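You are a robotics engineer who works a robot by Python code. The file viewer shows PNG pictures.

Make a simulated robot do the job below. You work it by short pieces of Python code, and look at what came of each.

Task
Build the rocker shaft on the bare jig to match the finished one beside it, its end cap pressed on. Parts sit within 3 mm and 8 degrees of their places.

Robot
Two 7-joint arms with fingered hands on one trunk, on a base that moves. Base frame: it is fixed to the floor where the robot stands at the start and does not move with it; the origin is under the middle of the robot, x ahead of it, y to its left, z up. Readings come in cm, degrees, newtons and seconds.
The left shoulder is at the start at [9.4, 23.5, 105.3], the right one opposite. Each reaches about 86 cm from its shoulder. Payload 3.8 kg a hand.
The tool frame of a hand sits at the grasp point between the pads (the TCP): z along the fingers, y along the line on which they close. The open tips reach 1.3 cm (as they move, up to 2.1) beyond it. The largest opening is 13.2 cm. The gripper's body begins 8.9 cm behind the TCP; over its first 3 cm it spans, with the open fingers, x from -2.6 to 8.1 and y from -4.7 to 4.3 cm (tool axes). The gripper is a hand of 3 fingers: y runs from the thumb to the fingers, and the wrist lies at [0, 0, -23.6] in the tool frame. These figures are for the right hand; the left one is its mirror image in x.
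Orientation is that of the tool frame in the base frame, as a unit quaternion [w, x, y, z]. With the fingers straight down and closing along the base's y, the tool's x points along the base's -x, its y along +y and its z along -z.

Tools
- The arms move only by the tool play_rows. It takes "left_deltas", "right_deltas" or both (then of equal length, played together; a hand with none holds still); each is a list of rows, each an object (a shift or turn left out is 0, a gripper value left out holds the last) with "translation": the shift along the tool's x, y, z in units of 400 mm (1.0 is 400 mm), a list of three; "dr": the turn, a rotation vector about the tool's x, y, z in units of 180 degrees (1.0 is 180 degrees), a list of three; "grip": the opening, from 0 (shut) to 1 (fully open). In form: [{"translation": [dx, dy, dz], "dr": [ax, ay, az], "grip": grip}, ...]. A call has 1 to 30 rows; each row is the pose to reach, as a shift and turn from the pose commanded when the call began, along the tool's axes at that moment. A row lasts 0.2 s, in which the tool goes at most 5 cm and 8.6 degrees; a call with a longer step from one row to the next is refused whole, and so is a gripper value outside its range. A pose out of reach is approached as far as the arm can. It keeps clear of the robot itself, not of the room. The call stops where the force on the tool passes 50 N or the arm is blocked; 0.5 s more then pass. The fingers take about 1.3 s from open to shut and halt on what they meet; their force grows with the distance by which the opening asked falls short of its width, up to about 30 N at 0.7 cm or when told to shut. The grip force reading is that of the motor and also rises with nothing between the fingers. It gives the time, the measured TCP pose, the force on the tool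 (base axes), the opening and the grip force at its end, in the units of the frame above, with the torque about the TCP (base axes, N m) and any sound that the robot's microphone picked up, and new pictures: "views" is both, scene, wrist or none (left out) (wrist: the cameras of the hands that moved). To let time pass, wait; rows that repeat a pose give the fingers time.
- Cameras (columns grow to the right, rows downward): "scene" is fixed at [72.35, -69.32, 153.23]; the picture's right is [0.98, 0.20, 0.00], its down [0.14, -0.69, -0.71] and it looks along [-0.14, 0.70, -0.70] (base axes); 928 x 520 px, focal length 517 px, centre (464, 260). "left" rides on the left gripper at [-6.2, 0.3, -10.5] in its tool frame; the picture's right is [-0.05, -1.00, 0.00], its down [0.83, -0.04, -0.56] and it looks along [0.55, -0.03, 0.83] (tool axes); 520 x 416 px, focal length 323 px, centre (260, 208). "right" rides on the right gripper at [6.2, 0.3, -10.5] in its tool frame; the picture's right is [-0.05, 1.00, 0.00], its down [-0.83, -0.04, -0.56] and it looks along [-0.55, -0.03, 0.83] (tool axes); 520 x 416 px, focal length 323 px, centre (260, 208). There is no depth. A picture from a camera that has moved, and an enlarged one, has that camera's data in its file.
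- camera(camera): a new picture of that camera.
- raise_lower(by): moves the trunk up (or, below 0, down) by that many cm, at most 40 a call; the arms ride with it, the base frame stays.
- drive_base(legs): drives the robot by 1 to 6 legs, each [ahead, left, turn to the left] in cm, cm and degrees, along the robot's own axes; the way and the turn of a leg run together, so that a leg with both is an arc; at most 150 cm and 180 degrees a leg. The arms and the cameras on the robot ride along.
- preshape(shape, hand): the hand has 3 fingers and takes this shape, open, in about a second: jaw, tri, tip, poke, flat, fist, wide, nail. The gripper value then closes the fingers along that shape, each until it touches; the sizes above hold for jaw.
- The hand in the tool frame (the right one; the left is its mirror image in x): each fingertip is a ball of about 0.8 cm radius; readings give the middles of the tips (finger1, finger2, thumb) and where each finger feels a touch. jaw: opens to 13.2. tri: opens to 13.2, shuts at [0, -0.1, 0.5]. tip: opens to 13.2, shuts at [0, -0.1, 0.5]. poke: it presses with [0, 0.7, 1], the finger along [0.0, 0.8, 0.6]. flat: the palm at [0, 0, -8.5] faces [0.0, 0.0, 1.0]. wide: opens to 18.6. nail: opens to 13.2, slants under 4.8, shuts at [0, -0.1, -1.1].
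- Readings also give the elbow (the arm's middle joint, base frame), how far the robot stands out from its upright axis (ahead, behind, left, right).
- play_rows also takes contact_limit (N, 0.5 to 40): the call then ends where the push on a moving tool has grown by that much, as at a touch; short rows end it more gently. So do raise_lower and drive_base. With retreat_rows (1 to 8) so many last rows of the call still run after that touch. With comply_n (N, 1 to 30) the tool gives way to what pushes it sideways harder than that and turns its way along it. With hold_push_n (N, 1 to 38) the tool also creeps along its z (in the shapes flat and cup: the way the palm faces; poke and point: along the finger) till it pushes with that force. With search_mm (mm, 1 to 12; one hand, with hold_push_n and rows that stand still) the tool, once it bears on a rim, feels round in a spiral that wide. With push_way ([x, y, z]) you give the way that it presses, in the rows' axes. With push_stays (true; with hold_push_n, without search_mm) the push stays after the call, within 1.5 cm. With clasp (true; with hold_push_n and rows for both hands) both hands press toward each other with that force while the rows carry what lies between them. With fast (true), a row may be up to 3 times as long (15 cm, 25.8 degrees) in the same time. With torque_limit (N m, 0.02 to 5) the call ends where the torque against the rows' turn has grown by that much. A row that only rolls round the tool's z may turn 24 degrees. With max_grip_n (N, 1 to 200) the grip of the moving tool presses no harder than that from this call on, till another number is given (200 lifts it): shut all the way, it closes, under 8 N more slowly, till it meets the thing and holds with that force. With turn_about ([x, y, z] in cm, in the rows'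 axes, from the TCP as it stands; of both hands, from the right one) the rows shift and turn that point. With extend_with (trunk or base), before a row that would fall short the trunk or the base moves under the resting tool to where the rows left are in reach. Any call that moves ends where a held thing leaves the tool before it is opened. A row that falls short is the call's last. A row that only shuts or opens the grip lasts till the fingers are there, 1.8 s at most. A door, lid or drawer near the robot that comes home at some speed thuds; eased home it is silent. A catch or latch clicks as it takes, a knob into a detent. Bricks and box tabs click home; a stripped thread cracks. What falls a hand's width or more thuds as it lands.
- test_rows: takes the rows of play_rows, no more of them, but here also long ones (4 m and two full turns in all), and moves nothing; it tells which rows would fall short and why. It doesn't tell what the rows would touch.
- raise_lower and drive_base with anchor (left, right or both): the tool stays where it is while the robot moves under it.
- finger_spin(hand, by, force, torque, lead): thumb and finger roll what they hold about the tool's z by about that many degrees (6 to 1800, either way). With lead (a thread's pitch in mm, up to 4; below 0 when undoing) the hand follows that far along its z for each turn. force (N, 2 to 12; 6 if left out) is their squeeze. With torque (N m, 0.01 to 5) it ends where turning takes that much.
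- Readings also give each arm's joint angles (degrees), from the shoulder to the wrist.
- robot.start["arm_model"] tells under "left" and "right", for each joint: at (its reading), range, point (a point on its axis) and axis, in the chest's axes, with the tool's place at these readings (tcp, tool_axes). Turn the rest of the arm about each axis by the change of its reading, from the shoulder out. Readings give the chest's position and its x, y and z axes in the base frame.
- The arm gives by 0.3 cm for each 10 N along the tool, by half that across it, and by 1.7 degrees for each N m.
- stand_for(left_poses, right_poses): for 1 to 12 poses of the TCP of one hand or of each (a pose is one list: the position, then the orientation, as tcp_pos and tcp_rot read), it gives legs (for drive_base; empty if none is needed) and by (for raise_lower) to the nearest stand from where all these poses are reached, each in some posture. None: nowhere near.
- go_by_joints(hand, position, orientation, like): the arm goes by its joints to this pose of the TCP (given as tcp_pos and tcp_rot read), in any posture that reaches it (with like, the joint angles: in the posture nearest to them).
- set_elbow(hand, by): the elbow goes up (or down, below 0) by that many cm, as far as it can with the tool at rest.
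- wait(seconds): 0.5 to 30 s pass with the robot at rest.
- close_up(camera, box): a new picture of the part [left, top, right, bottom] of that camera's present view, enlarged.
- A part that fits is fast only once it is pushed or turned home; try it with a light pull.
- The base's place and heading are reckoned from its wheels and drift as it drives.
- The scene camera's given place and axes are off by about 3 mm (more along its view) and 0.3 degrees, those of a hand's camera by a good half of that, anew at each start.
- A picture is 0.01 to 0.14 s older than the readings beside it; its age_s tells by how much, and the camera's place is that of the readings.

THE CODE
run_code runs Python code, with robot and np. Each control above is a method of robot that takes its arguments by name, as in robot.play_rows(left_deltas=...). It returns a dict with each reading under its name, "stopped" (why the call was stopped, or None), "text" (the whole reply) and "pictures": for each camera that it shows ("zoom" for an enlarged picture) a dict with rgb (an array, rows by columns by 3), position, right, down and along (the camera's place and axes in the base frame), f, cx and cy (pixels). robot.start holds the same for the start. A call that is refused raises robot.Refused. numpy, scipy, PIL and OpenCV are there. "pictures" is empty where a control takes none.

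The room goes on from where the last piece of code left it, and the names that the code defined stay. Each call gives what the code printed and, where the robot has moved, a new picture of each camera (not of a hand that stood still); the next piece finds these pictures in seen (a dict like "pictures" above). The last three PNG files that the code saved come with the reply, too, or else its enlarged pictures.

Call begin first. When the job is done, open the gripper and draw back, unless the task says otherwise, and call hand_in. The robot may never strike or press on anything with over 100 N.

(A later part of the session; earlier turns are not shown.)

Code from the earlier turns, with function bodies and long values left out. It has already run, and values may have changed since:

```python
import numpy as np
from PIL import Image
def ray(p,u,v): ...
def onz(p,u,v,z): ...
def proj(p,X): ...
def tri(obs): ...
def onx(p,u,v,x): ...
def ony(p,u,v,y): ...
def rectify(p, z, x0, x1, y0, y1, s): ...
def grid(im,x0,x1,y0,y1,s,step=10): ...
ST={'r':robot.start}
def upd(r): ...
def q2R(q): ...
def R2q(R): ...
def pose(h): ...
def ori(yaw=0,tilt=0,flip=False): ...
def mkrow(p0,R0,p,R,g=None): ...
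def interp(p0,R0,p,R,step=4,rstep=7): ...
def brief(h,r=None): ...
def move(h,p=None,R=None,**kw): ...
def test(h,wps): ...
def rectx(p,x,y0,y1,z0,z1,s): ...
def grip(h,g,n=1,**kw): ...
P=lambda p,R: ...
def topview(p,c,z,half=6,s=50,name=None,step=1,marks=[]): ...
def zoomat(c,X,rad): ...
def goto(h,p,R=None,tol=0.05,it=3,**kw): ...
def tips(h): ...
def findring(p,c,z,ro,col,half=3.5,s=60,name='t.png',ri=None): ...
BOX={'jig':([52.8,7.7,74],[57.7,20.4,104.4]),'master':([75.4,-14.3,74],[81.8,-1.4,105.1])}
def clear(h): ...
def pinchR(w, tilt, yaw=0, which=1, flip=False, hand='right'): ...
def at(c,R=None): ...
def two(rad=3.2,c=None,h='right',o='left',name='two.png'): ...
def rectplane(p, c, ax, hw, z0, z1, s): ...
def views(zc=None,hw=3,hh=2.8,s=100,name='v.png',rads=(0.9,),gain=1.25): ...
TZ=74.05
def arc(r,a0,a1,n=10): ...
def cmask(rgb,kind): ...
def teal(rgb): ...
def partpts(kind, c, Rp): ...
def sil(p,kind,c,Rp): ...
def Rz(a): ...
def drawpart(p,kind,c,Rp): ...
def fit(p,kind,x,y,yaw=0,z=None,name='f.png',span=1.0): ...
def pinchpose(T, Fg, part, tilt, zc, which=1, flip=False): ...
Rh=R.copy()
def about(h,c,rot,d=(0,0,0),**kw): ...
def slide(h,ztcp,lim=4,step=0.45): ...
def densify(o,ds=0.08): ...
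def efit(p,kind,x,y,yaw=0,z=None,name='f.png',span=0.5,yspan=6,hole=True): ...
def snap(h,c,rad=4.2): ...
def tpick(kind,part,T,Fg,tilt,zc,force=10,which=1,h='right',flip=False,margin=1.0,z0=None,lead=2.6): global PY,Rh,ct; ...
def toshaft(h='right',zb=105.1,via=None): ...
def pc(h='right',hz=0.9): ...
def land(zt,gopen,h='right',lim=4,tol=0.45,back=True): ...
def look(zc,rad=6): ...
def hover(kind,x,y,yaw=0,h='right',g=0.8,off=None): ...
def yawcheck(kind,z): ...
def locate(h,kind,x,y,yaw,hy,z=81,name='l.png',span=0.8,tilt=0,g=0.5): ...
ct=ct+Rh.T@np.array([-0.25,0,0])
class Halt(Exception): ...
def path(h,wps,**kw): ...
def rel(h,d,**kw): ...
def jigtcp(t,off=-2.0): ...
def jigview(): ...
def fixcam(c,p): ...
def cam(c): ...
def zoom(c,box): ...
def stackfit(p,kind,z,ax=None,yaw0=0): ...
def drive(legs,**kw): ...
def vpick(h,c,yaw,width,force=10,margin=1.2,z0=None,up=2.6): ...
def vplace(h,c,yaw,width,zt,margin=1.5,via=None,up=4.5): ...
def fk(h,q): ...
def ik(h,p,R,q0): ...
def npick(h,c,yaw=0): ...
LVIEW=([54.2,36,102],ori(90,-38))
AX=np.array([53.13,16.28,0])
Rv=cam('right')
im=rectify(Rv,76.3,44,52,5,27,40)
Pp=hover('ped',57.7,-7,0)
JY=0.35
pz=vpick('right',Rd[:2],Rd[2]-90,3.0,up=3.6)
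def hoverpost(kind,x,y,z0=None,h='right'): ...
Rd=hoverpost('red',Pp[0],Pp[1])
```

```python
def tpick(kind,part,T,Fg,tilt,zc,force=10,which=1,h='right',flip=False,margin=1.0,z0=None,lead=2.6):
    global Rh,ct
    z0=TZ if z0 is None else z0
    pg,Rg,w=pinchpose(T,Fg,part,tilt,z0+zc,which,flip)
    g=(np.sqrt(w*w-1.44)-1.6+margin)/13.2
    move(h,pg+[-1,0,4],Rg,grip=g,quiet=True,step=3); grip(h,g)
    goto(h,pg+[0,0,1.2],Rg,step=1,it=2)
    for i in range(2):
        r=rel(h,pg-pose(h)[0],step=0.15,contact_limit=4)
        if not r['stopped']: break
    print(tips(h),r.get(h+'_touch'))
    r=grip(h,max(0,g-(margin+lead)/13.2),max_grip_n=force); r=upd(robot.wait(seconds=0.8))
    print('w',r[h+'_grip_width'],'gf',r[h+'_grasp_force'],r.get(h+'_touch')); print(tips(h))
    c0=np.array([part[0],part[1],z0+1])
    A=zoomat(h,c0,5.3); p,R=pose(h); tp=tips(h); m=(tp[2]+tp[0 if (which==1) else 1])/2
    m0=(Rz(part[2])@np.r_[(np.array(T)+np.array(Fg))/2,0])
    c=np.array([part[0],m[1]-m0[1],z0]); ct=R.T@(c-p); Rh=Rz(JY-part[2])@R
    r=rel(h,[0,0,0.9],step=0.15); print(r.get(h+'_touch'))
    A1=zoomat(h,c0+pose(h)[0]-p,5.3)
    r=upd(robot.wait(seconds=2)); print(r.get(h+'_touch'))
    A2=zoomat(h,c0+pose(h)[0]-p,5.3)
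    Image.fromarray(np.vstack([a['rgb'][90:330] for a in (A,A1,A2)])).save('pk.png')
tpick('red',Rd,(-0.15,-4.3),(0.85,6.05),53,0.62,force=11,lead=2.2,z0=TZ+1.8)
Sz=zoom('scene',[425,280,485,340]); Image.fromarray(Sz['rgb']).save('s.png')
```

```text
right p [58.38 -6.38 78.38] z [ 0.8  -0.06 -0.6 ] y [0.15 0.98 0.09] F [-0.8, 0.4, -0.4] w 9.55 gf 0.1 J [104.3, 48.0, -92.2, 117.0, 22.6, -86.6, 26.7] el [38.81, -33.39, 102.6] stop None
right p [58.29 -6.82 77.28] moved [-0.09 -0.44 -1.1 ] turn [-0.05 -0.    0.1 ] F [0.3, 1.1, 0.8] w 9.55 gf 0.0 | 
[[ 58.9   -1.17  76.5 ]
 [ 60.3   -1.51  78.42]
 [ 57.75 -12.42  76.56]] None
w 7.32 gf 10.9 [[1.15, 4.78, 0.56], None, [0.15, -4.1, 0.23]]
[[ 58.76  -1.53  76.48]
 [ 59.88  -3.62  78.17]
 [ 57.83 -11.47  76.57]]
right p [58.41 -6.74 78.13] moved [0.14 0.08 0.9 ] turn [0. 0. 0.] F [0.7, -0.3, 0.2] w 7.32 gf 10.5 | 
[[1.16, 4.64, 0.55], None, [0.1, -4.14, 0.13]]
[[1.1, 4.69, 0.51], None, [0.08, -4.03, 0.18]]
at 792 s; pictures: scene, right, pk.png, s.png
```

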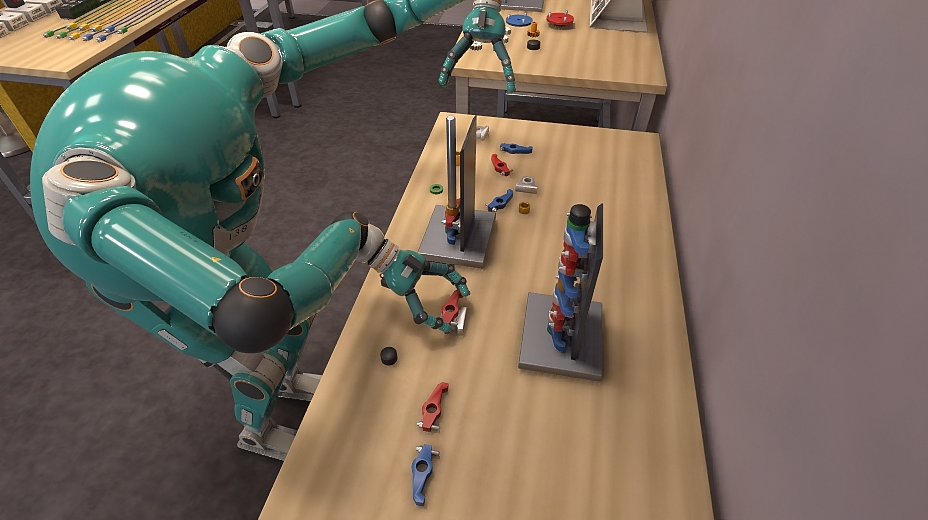

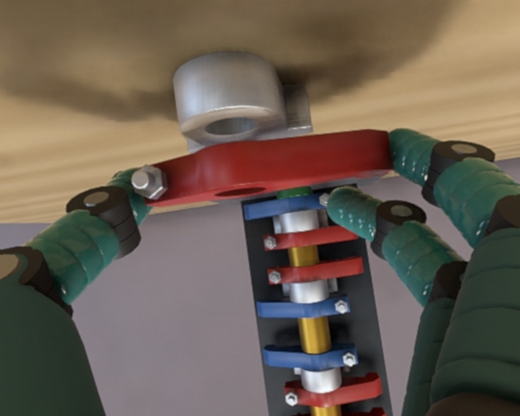

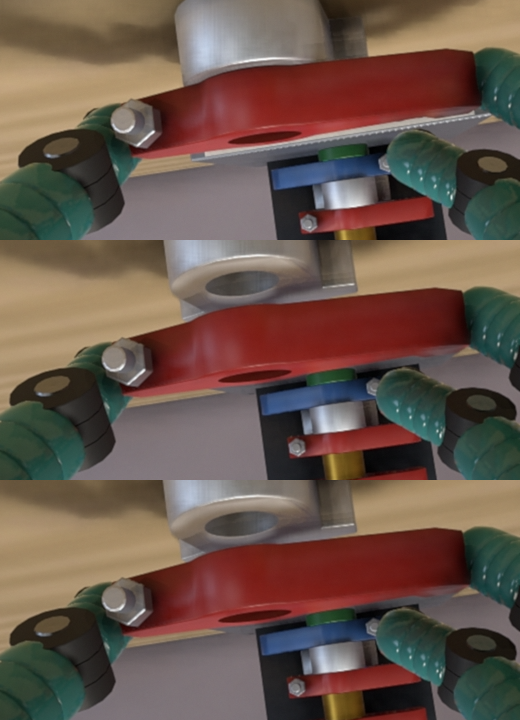

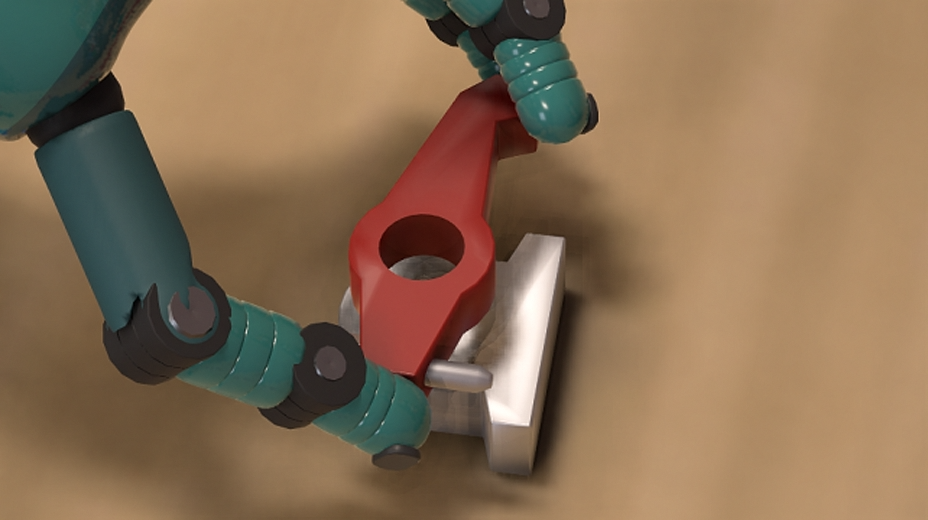

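```python
def toshaft(h='right',zb=105.1):
    p,R=pose(h); c=p+R@ct
    rel(h,[0,0,3],step=0.6,quiet=True)
    path(h,[(at([54.5,c[1]+2,107.3]),Rh)],step=1.8,quiet=True)
    path(h,[(at([AX[0],AX[1],107.3]),Rh)],step=1.8,quiet=True)
    if ST['r'][h+'_grasp_force']<3: raise Halt('grip lost')
    r=goto(h,at([AX[0],AX[1],zb]),Rh,step=0.8); print(r.get(h+'_touch'))
toshaft()
ps=views(zc=105,hw=3.6,hh=3,s=85,rads=(0.9,1.57))
```

```text
right p [ 53.25  16.95 106.42] z [ 0.8  -0.08 -0.6 ] y [0.16 0.98 0.09] F [-0.1, 0.5, -1.6] w 7.32 gf 11.4 J [143.2, 17.3, -77.6, 86.0, 61.9, -100.5, 17.5] el [36.52, -11.01, 120.52] stop None
[[1.09, 4.7, 0.5], None, [0.08, -4.1, 0.2]]
at 802 s; pictures: scene, right, v.png
```

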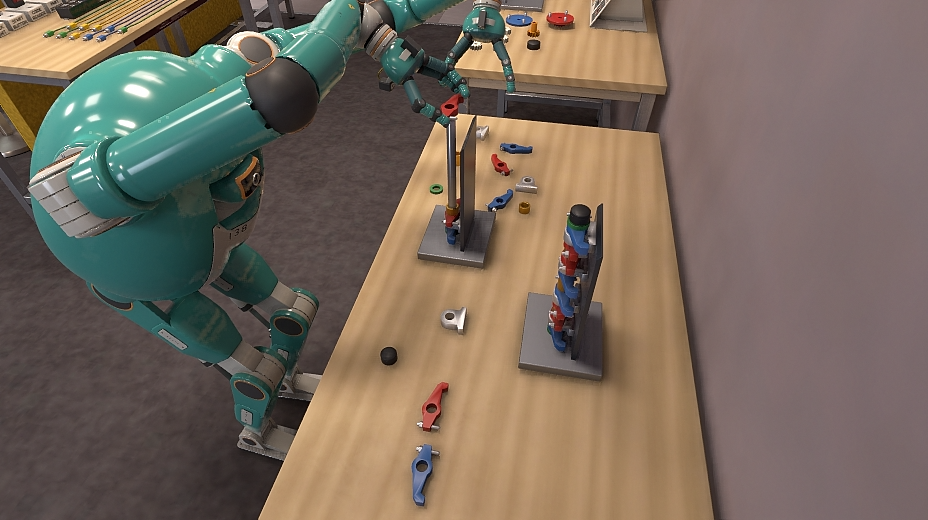

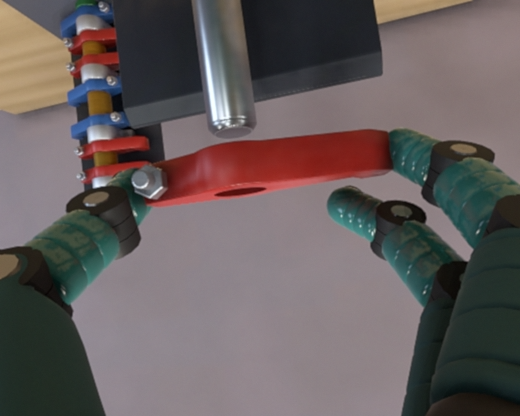

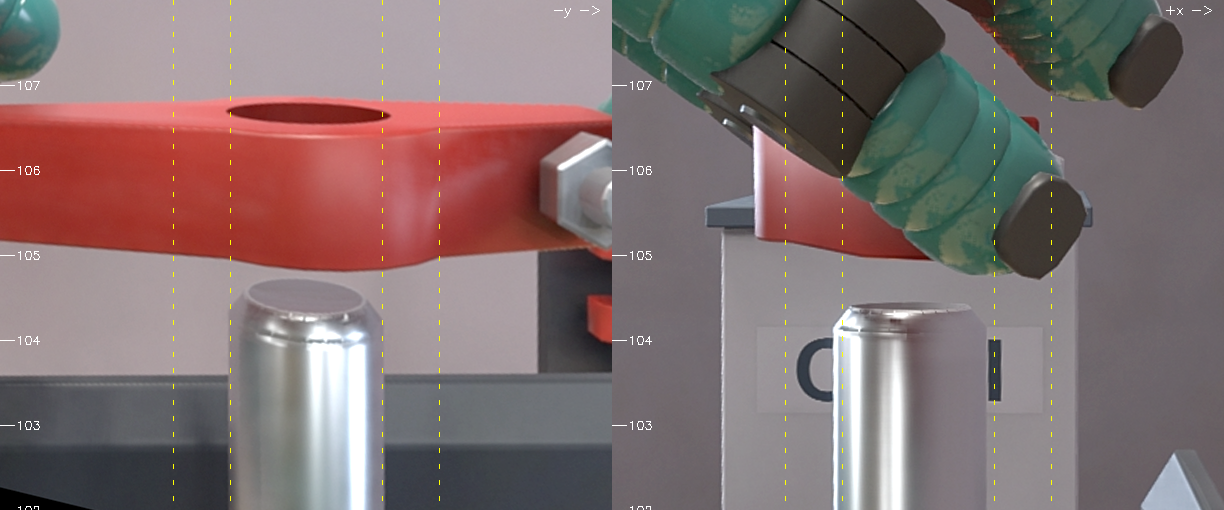

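```python
r=about('right',pc(hz=0.7),[0,1.0,0],d=[0.26,-0.02,-0.25],step=0.15)
ps=views(zc=105,hw=3.6,hh=3,s=85,rads=(0.9,1.57),name='v0.png')
r=rel('right',[0,0,-2.3],step=0.15,contact_limit=3.5)
if not r['stopped']:
    r=about('right',AX,[0,0,4.5],step=0.05,contact_limit=4)
    r=rel('right',[0,0,-4.0],step=0.2,contact_limit=4); print(r.get('right_touch'))
    if not r['stopped']: slide('right',85.9)
print(tips('right'),ST['r'].get('right_touch'))
a,b=look(pose('right')[0][2]-1)
```

```text
right p [ 53.5   17.06 106.14] moved [ 0.25  0.11 -0.28] turn [ 0.25  1.11 -0.  ] F [-0.5, -0.1, -0.4] w 7.32 gf 11.1 | 
right p [ 53.48  16.88 103.89] moved [-0.02 -0.18 -2.25] turn [0. 0. 0.] F [-0.5, -0.3, -0.4] w 7.32 gf 10.5 | 
right p [ 53.45  16.92 103.91] moved [-0.03  0.04  0.02] turn [ 0.03 -0.06  4.37] F [-0.4, 0.5, -0.8] w 7.31 gf 11.3 | 
right p [53.46 16.96 99.9 ] moved [ 0.01  0.04 -4.01] turn [0. 0. 0.] F [-1.6, -0.3, -0.4] w 7.28 gf 11.4 | 
[[1.06, 4.67, 0.44], [-1.52, 3.5, 1.35], [0.06, -4.15, 0.23]]
right p [53.53 16.74 90.84] moved [ 0.07 -0.22 -9.06] turn [-0.05  0.01 -0.15] F [0.4, 0.2, -0.3] w 7.29 gf 11.5 | 
right p [53.42 16.92 85.88] moved [-0.11  0.18 -4.96] turn [ 0.05 -0.16  0.14] F [-1.0, 0.3, 0.2] w 7.28 gf 10.8 | 
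[[53.57 22.23 85.15]
 [54.82 20.17 86.87]
 [53.27 12.26 85.2 ]] [[1.09, 4.65, 0.52], [-1.59, 3.61, 1.4], [0.12, -4.01, 0.2]]
at 819 s; pictures: scene, right, v0.png, v.png
```

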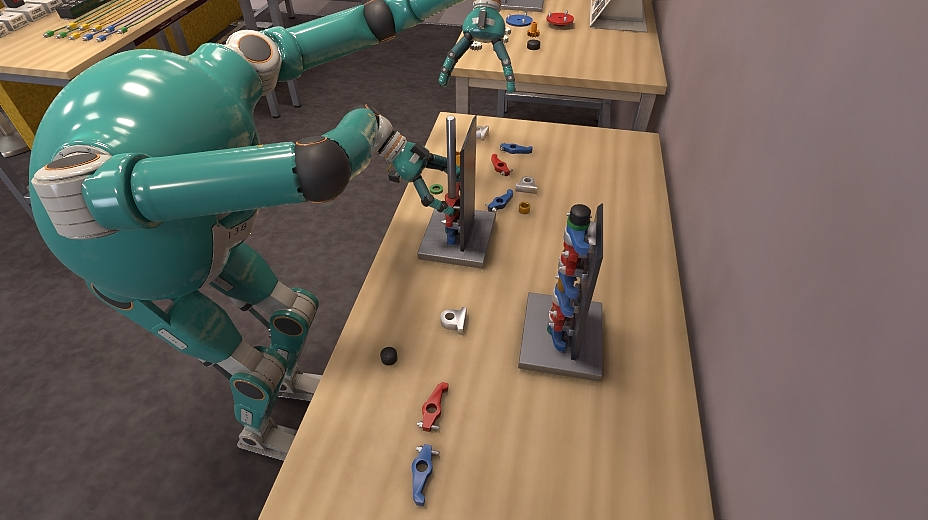

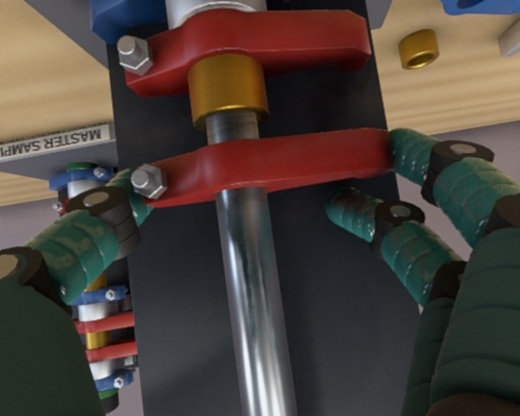

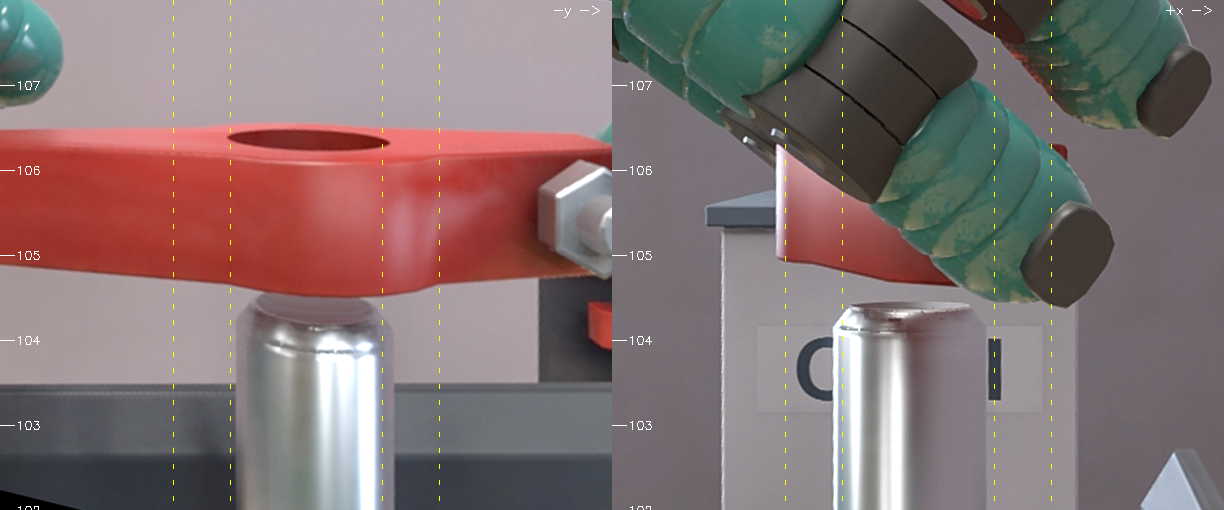

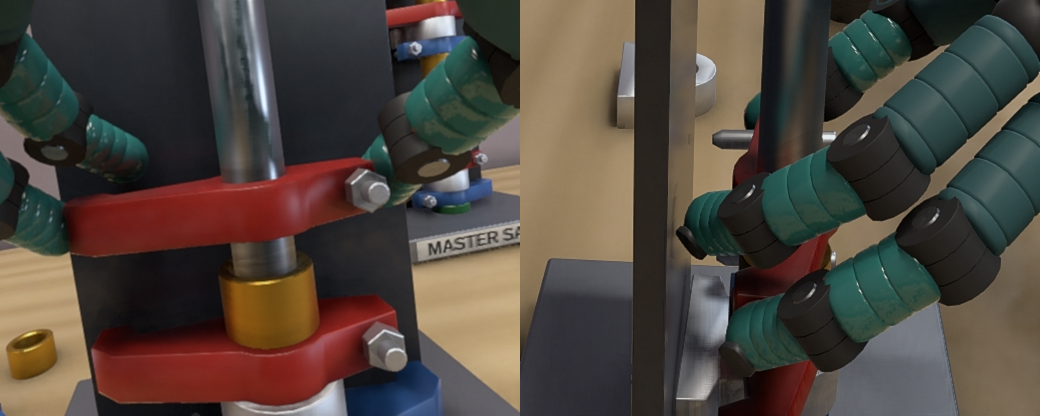

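```python
r=about('right',AX,[0,0,-1.8],step=0.05,contact_limit=4)
ok=land(84.8,0.71)
def front(z,items,name='v.png'):
    path('right',[([44.5,AX[1],z+4.5],ori(0,16))],step=2.5,quiet=True,grip=0.75)
    Rz_=zoomat('right',[AX[0],AX[1],z],5.8)
    Image.fromarray(np.hstack([stackfit(Rz_,k,zz) for k,zz in items])).save(name)
if ok: front(83.5,[('red',83.6)])
```

```text
right p [53.41 17.03 85.93] moved [-0.01  0.11  0.05] turn [-0.11  0.17 -1.33] F [-2.5, -0.5, -1.6] w 7.29 gf 11.3 | 
right p [53.46 16.88 84.74] moved [ 0.05 -0.15 -1.19] turn [ 0.1  -0.16  0.04] F [-1.6, 1.1, 1.1] w 7.28 gf 10.5 | stopped in row 13 (right hand): the force on the tool changed by as mu
[[53.73 22.19 84.01]
 [54.93 19.99 85.82]
 [53.2  12.22 84.06]] [[1.18, 4.66, 0.53], [-1.58, 3.43, 1.42], [0.16, -4.04, 0.21]]
[None, [-1.6, 6.04, 0.95], None]
right p [52.04 16.77 86.23] moved [-1.44 -0.12  1.5 ] turn [ 0.1  -0.01  0.05] F [0.0, 0.3, 0.0] w 9.2 gf 0.1 | 
right p [45.92 16.97 90.16] moved [-6.12  0.2   3.93] turn [ 0.1  -0.16  0.04] F [-0.8, 0.2, 0.1] w 9.2 gf 0.0 | 
red bottom [53.12 16.33 83.36] yaw 2.7
at 829 s; pictures: scene, right, v.png
```

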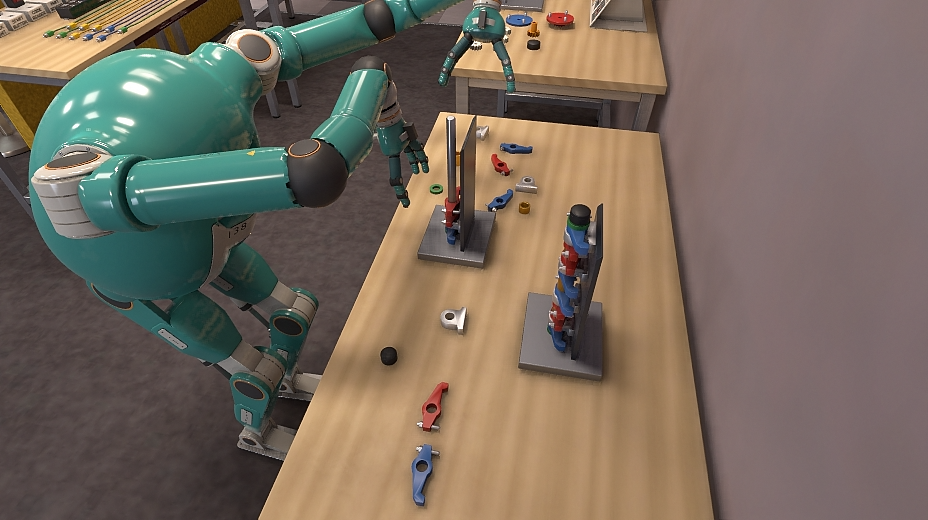

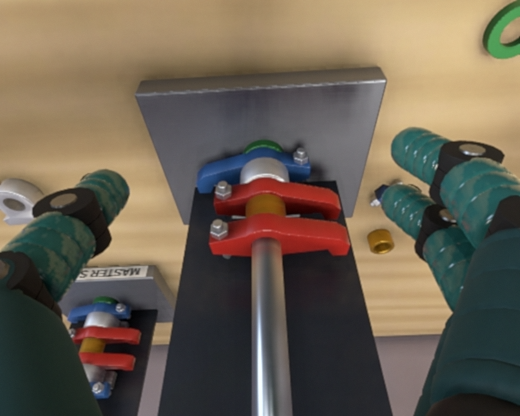

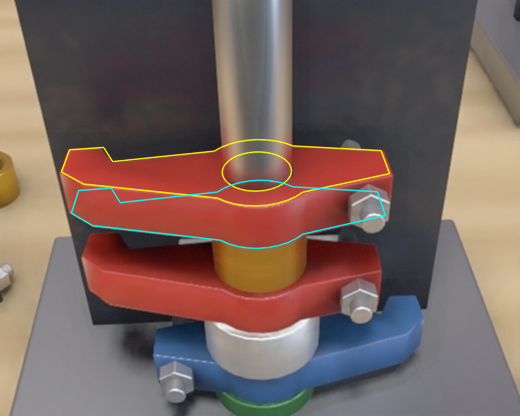

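```python
r=path('right',[([43,4,88],ori(0,16)),([56,-7,86],ori(0,16)),([66.5,-7,84.5],ori(0,20))],step=3,quiet=True); clear('right')
Rv=cam('right'); im=rectify(Rv,76.3,68,80,-18,4,40); Image.fromarray(im).save('c.png')
MX=np.array([77.55,-7.0,0]); ims=[]
Rz_=zoomat('right',[MX[0],MX[1],80],5.8); ims.append(stackfit(Rz_,'blue',77.1,MX))
r=move('right',[66.5,-7,92],ori(0,24),quiet=True)
Rz_=zoomat('right',[MX[0],MX[1],87],5.8); ims.append(stackfit(Rz_,'blue',86.7,MX)); ims.append(stackfit(Rz_,'red',83.5,MX))
r=move('right',[67,-7,103],ori(0,32),quiet=True)
Rz_=zoomat('right',[MX[0],MX[1],101],5.8); ims.append(stackfit(Rz_,'blue',100.9,MX)); ims.append(stackfit(Rz_,'red',97.7,MX))
MT=zoomat('right',[MX[0],MX[1],103],3.5); ims.append(MT['rgb'][::-1,::-1])
Image.fromarray(np.vstack([np.hstack(ims[:3]),np.hstack(ims[3:])])).save('v.png')
```

```text
clear {'jig': (12.3, 'fore'), 'master': (7.4, 'hand')}
blue bottom [77.55 -6.85 77.59] yaw 1.0
blue bottom [77.56 -6.81 87.08] yaw 0.6
red bottom [77.56 -6.83 83.85] yaw -0.2
blue bottom [ 77.56  -6.83 101.21] yaw 0.5
red bottom [77.55 -6.76 98.02] yaw -1.6
at 834 s; pictures: scene, right, c.png, v.png
```

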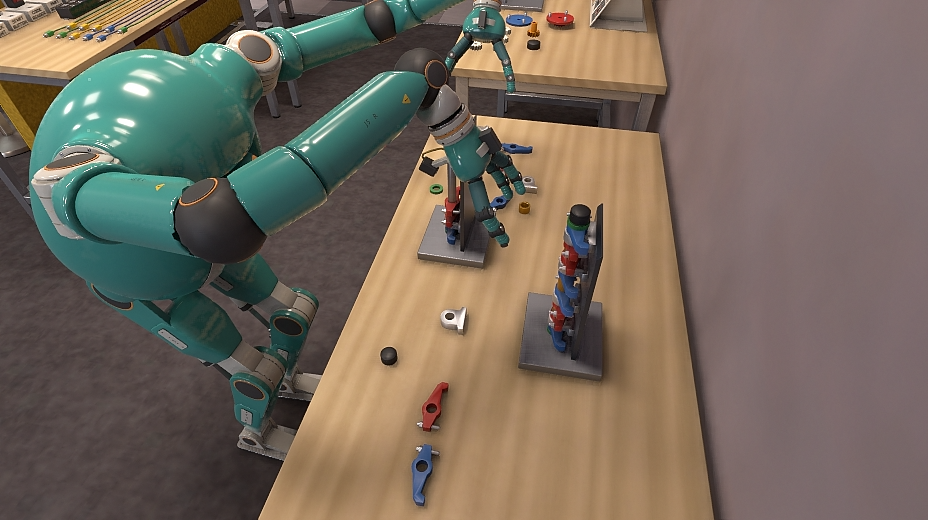

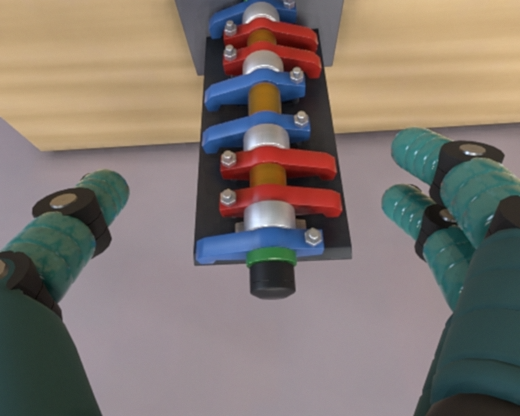

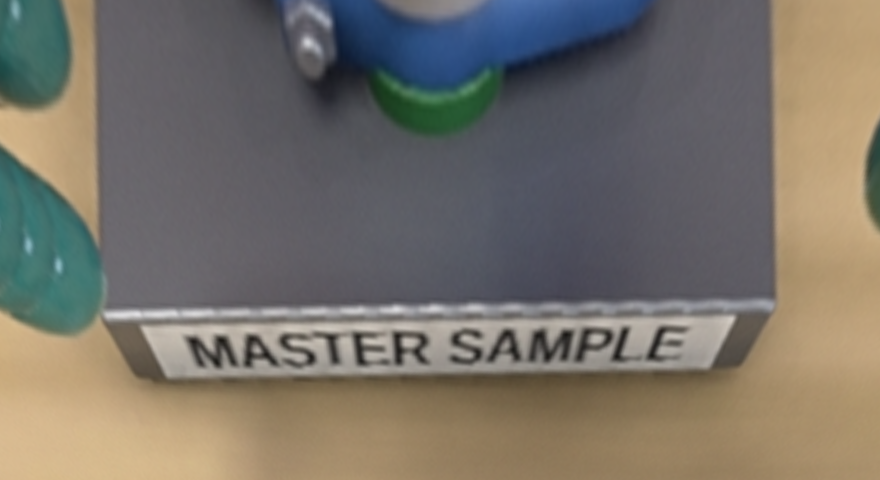

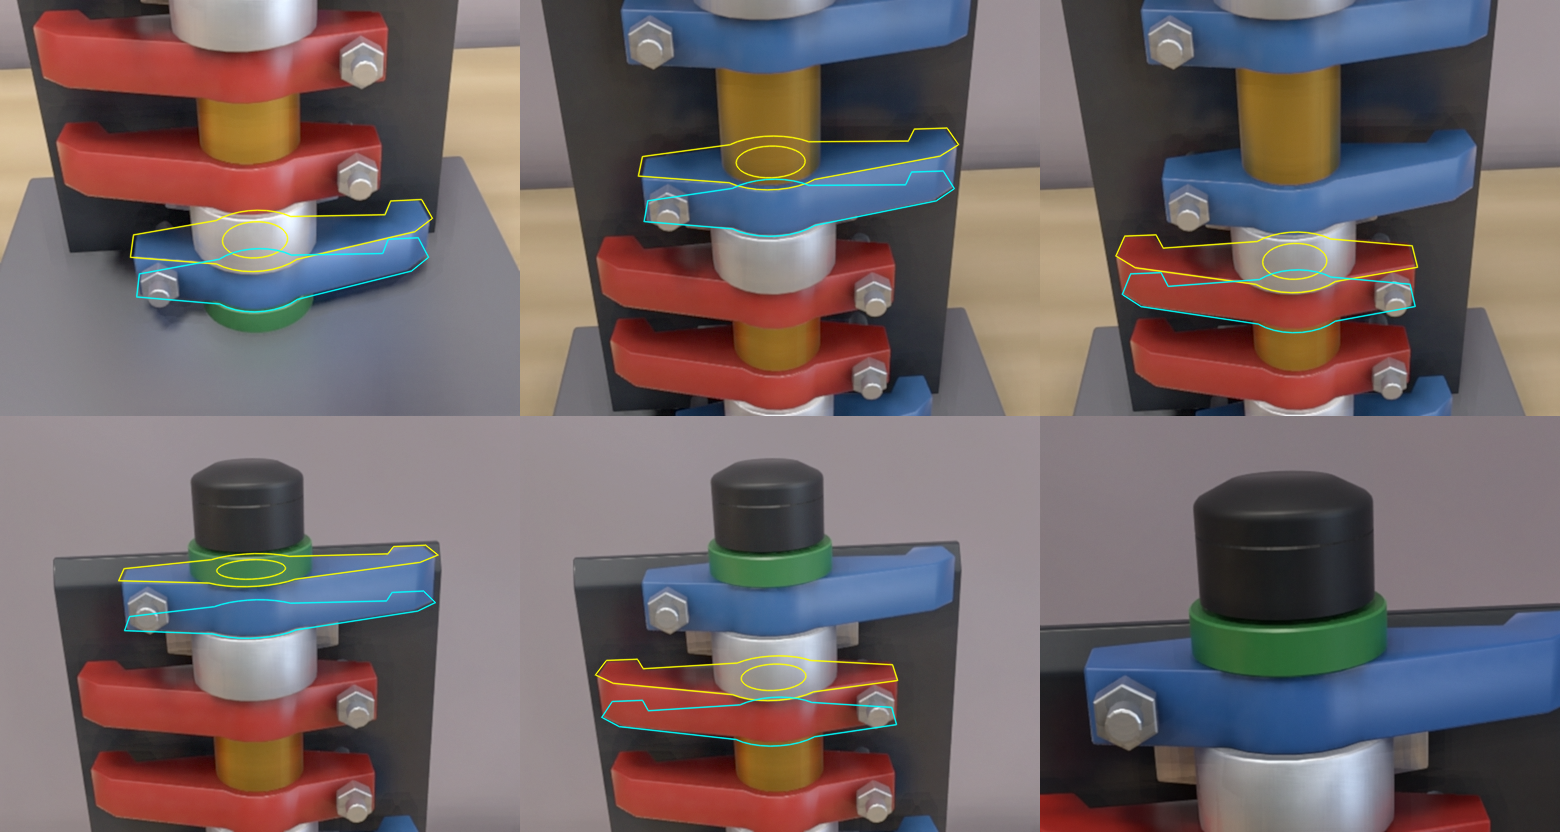

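```python
r=path('right',[([60,-7,95],ori(0,20)),([56,-7.4,84],ori(0,10))],step=3,quiet=True)
Pp=hover('ped',57.8,-7.4,4)
tpick('ped',Pp,(0.3,-2.6),(0.3,2.6),47,1.2,force=9,lead=1.6)
toshaft()
ps=views(zc=105,hw=3.6,hh=3,s=85,rads=(0.9,1.79))
```

```text
efit ped [57.91 -7.5   4.06] score 0.63
right p [58.33 -7.45 77.17] z [ 0.73  0.06 -0.68] y [0.08 0.98 0.17] F [-0.9, 0.3, -0.6] w 4.45 gf 0.0 J [95.4, 54.3, -83.4, 117.3, 24.7, -74.8, 18.2] el [36.55, -37.69, 100.81] stop None
right p [58.36 -7.57 76.18] moved [ 0.03 -0.12 -0.99] turn [0. 0. 0.] F [0.3, 0.8, -0.2] w 4.45 gf 0.0 | 
[[ 58.24  -4.31  75.51]
 [ 59.76  -4.74  77.16]
 [ 58.37 -10.6   75.41]] None
w 2.87 gf 9.2 [[1.05, 2.03, 0.47], None, [0.17, -1.53, 0.41]]
[[58.06 -4.88 75.5 ]
 [59.5  -6.23 77.08]
 [58.34 -9.64 75.63]]
right p [58.38 -7.49 76.73] moved [0.04 0.07 0.54] turn [-0.06  0.02 -0.15] F [-0.1, -0.9, -0.7] w 2.79 gf 9.0 | 
[[1.0, 1.93, 0.48], None, [0.26, -1.49, 0.39]]
[[0.98, 1.94, 0.46], None, [0.24, -1.42, 0.44]]
right p [ 53.48  15.95 107.22] z [ 0.73  0.02 -0.68] y [0.14 0.97 0.18] F [0.8, -0.4, -1.2] w 2.76 gf 8.9 J [138.2, 21.9, -69.9, 88.4, 62.5, -99.3, 14.8] el [38.43, -14.36, 119.29] stop None
[[1.0, 2.0, 0.53], None, [0.17, -1.52, 0.37]]
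at 860 s; pictures: scene, right, a.png, pk.png, v.png
```

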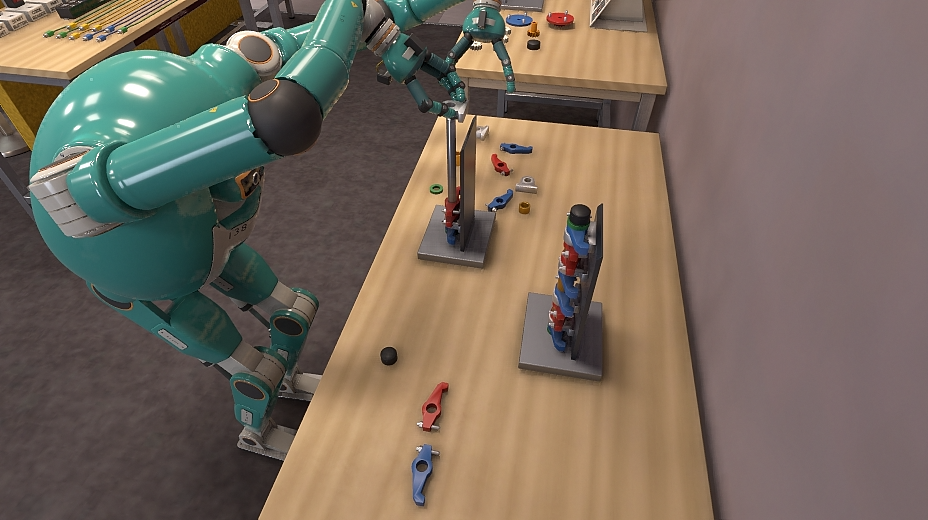

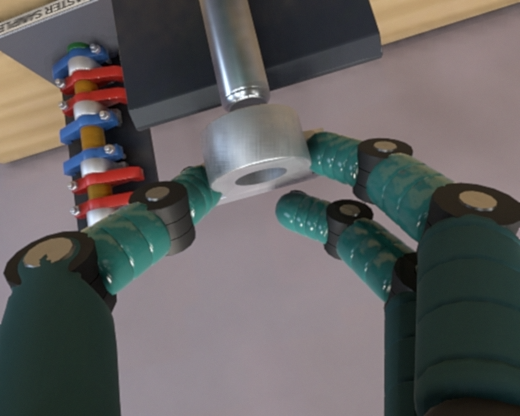

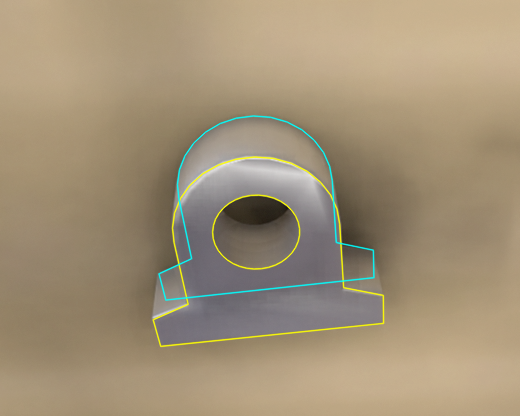

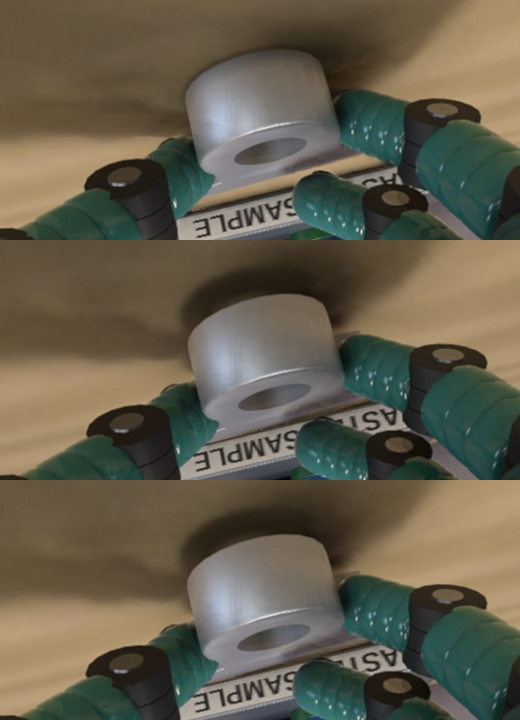

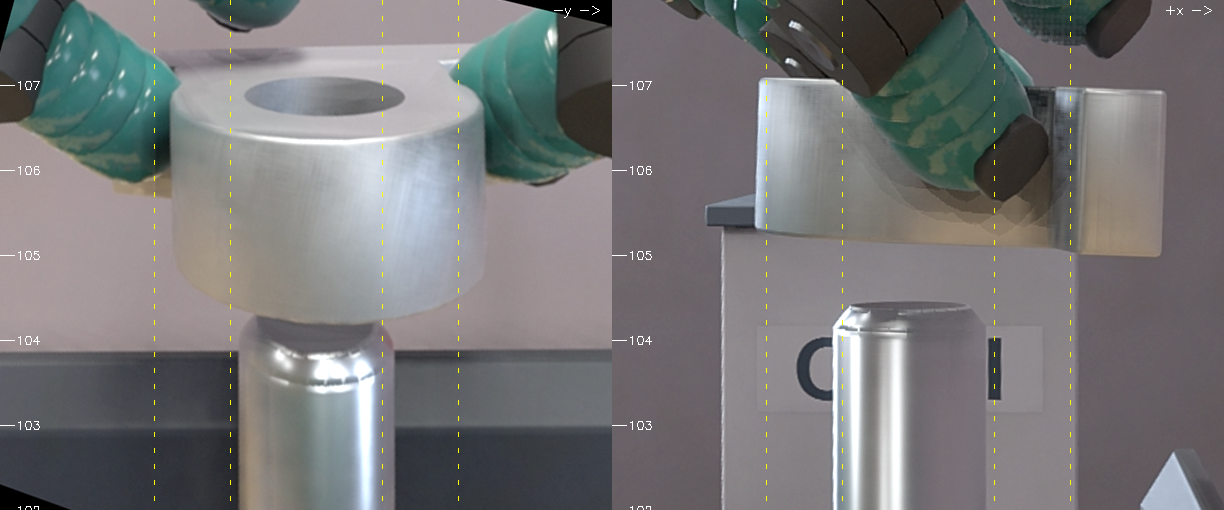

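```python
r=about('right',pc(),[0,-2.0,0],d=[0.0,0.11,-0.3],step=0.2)
ps=views(zc=105,hw=3.6,hh=3,s=85,rads=(0.9,1.79),name='v0.png')
r=rel('right',[0,0,-2.4],step=0.15,contact_limit=3.5)
if not r['stopped']: r=rel('right',[0,0,-2.6],step=0.15,contact_limit=4); print(r.get('right_touch'))
ok=False
if not r['stopped']: ok=land(86.8,0.355)
if ok: front(85,[('red',83.4)])
else: look(pose('right')[0][2]-1)
```

```text
right p [ 53.58  16.12 106.96] moved [ 0.1   0.17 -0.26] turn [ 0.4  -1.94  0.05] F [0.1, -0.1, 0.0] w 2.76 gf 9.2 | 
right p [ 53.65  16.13 104.49] moved [ 0.07  0.01 -2.47] turn [0. 0. 0.] F [0.1, -1.0, -1.8] w 2.76 gf 9.1 | 
right p [ 53.63  15.98 102.09] moved [-0.02 -0.15 -2.4 ] turn [-0.05 -0.01  0.1 ] F [-0.8, -0.3, -1.0] w 2.76 gf 8.9 | 
[[0.96, 2.01, 0.46], None, [0.24, -1.48, 0.36]]
right p [53.59 16.05 92.86] moved [-0.04  0.07 -9.23] turn [0. 0. 0.] F [-0.5, -0.2, -0.3] w 2.78 gf 8.6 | 
right p [53.66 16.04 87.98] moved [ 0.07 -0.01 -4.88] turn [ 0.05  0.01 -0.1 ] F [-0.3, -0.1, -0.7] w 2.78 gf 9.4 | 
right p [53.68 15.99 87.7 ] moved [ 0.02 -0.05 -0.28] turn [0. 0. 0.] F [-0.4, 0.4, -0.2] w 2.78 gf 8.9 | 
right p [53.58 15.95 86.8 ] moved [-0.1  -0.04 -0.9 ] turn [0. 0. 0.] F [0.3, -0.3, 1.4] w 2.78 gf 9.0 | stopped in row 11 (right hand): the force on the tool changed by as mu
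[[53.49 18.67 86.11]
 [54.67 17.01 87.72]
 [53.61 13.85 86.15]] [[0.95, 1.89, 0.51], None, [0.23, -1.61, 0.45]]
[None, [-1.55, 2.98, 1.38], None]
right p [52.2  16.   88.34] moved [-1.21  0.08  1.46] turn [-0.06 -0.13 -0.17] F [0.5, 0.1, 0.5] w 4.7 gf 0.0 | 
right p [46.05 15.84 92.45] moved [-6.15 -0.16  4.11] turn [ 0.1  -0.01  0.05] F [-0.5, 0.4, 0.1] w 4.7 gf 0.0 | 
red bottom [53.13 16.23 83.61] yaw 3.3
at 885 s; pictures: scene, right, v0.png, v.png
```

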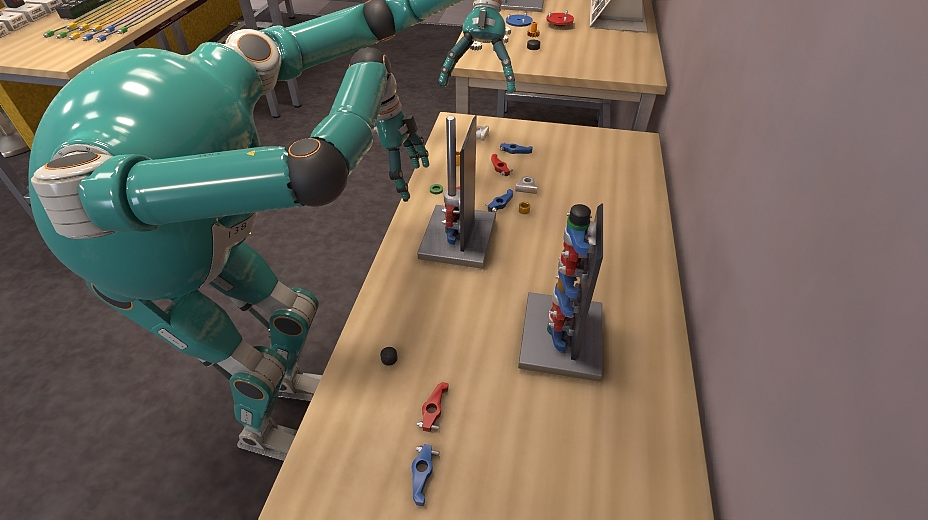

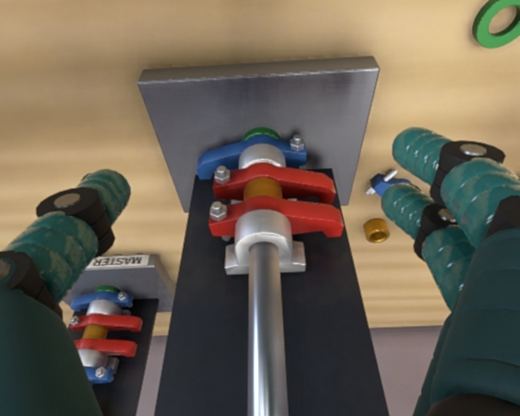

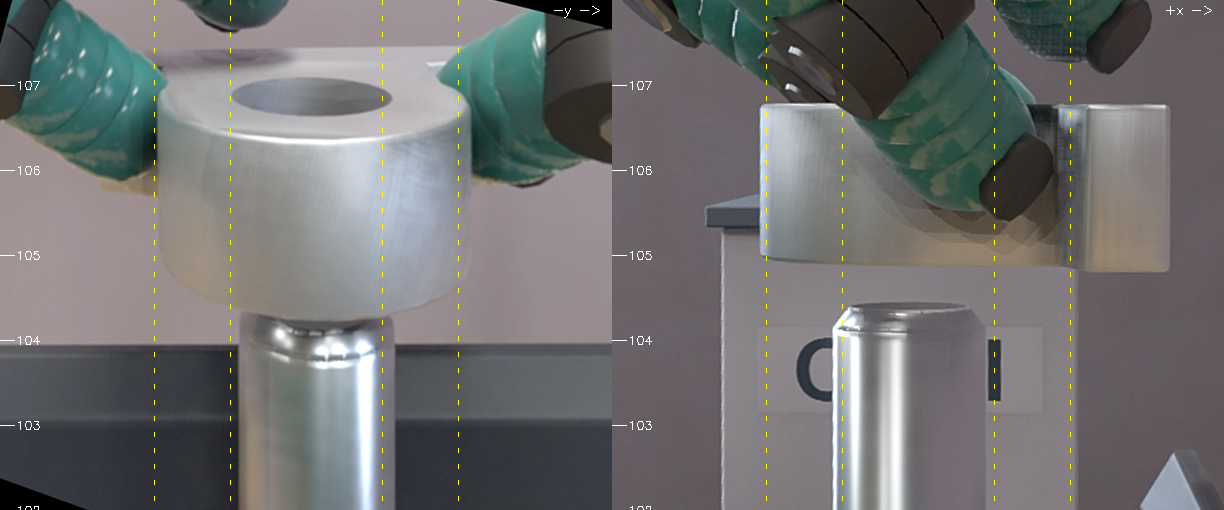

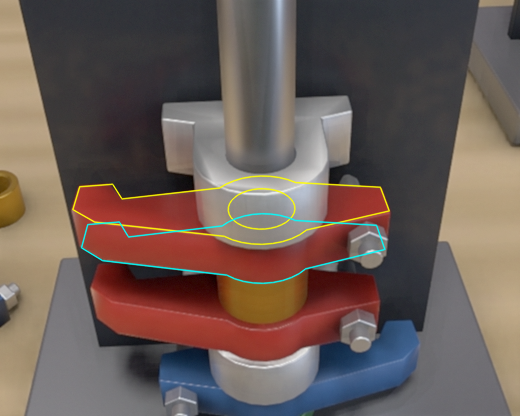

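```python
RPARK=([44,-36,88],ori(0,10))
def parkright(): path('right',[([43,4,90],ori(0,12)),([44,-20,89],ori(0,10)),RPARK],step=4,quiet=True,grip=0.4)
def leftoff():
    path('left',[([52,41,98],ori(45,0)),([54,42,88],ori(0,0))],quiet=True,grip=0.45)
    r=upd(robot.set_elbow(hand='left',by=7)); brief('left')
parkright(); leftoff()
Pp=locate('left','ped',67.3,39.5,-90,0,g=0.45,z=80.5)
brief('left')
```

```text
left p [54.09 42.13 88.02] z [ 0. -0. -1.] y [-0.  1. -0.] F [-0.2, 0.4, -0.5] w 5.94 gf 0.1 J [83.3, 82.4, -43.0, 88.0, -90.0, 98.9, -63.6] el [26.39, 52.57, 106.97] stop None
  clear {'jig': (9.8, 'fore'), 'master': (35.3, 'fore')}
efit ped [ 66.9   39.57 -89.47] score 0.80
left p [68.94 39.37 80.46] z [ 0.  0. -1.] y [0. 1. 0.] F [-0.1, -0.3, 0.2] w 5.94 gf 0.0 J [102.1, 47.3, -54.1, 26.1, -105.8, 90.9, -90.4] el [39.19, 36.3, 104.43] stop None
at 895 s; pictures: scene, right, left, l.png
```

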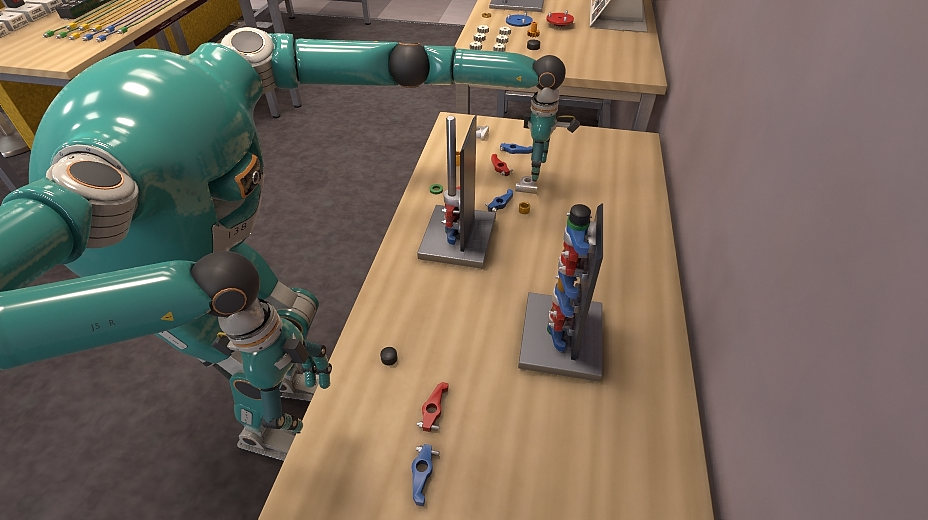

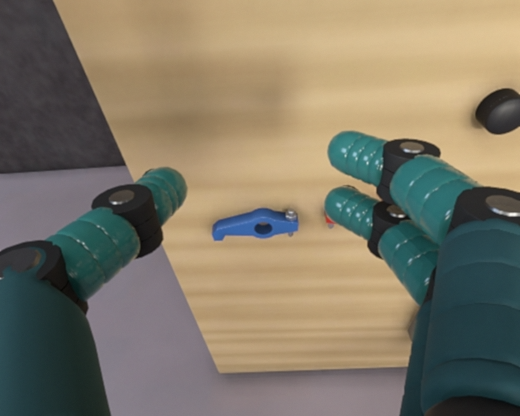

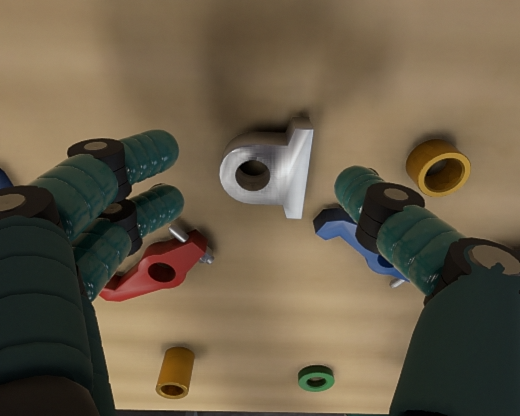

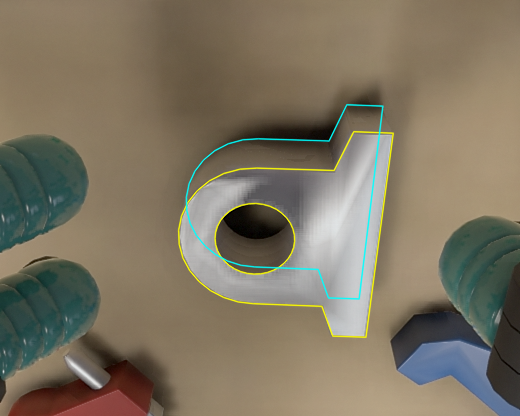

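```python
def guard(h,m=2.5):
    out=clear(h)
    if min(v[0] for v in out.values())<m: raise Halt('too near')
def ferry(wps,h='left',step=2.2):
    for p,y in wps:
        move(h,p,ori(y,0),step=step,rstep=6,quiet=True); guard(h)
c=np.array(Pp[:2])+(Rz(Pp[2])@[0.69,0,0])[:2]
pz=vpick('left',c,Pp[2]+90,4.5)
ferry([([52,37,79],20),([42,29,78.5],90),([41.5,16,78.5],90),([42,4,78.5],90),([48,-4,79],90)]); brief('left')
vplace('left',[56.2,-7],90,4.5,pz[2]); guard('left'); brief('left')
Pp=efit(zoomat('left',[55.5,-7,75.5],4.5),'ped',55.5,-7,0,name='l.png',span=0.8,yspan=9)
```

```text
left p [66.91 39.03 76.72] z [-0.01 -0.01 -1.  ] y [-0.01  1.   -0.01] F [-1.0, -0.2, -0.8] w 5.66 gf 0.1 J [94.1, 52.3, -52.8, 40.7, -103.9, 89.2, -82.1] el [37.28, 40.23, 101.48] stop None
left p [66.87 39.11 75.59] moved [-0.04  0.08 -1.13] turn [ 0.11  0.   -0.  ] F [-1.0, -1.0, 2.0] w 5.69 gf 0.1 | stopped in row 14 (left hand): the force on the tool changed by as muc
w 4.0 gf 10.3 [[-1.1, 2.5, 0.84], [0.73, 2.28, 0.44], [-0.02, -2.13, 0.36]]
lifted w 4.01 [[-0.97, 2.3, 0.56], [0.7, 2.29, 0.44], [0.02, -2.12, 0.38]]
  clear {'jig': (9.2, 'fore'), 'master': (39.1, 'fore')}
  clear {'jig': (6.5, 'fore'), 'master': (39.1, 'fore')}
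  clear {'jig': (5.8, 'fore'), 'master': (32.9, 'fore')}
  clear {'jig': (5.5, 'fore'), 'master': (28.4, 'fore')}
  clear {'jig': (2.5, 'fore'), 'master': (22.1, 'fore')}
left p [48.08 -4.07 78.84] z [ 0.  0. -1.] y [-1.  0.  0.] F [-0.7, -1.1, -1.6] w 4.0 gf 10.1 J [101.5, 25.0, -64.0, 86.6, -104.6, 97.0, 80.4] el [40.14, 24.58, 99.4] stop None
left p [56.33 -6.9  76.27] z [ 0.  0. -1.] y [-1.   -0.01 -0.  ] F [0.4, 0.1, -0.9] w 4.0 gf 9.9 J [106.1, 14.1, -65.8, 55.3, -106.0, 90.2, 62.4] el [39.56, 18.01, 100.33] stop None
left p [56.39 -7.06 75.51] moved [ 0.06 -0.16 -0.76] turn [0. 0. 0.] F [-0.4, 0.4, 0.0] w 4.0 gf 10.0 | stopped in row 9 (left hand): the force on the tool changed by as much
  clear {'jig': (0.7, 'fore'), 'master': (14.0, 'fore')}
Traceback (most recent call last):
  File "code105", line 11, in <module>
    vplace('left',[56.2,-7],90,4.5,pz[2]); guard('left'); brief('left')
                                           ~~~~~^^^^^^^^
  File "code105", line 4, in guard
    if min(v[0] for v in out.values())<m: raise Halt('too near')
                                          ^^^^^^^^^^^^^^^^^^^^^^
Halt: too near
at 924 s; pictures: scene, left
```

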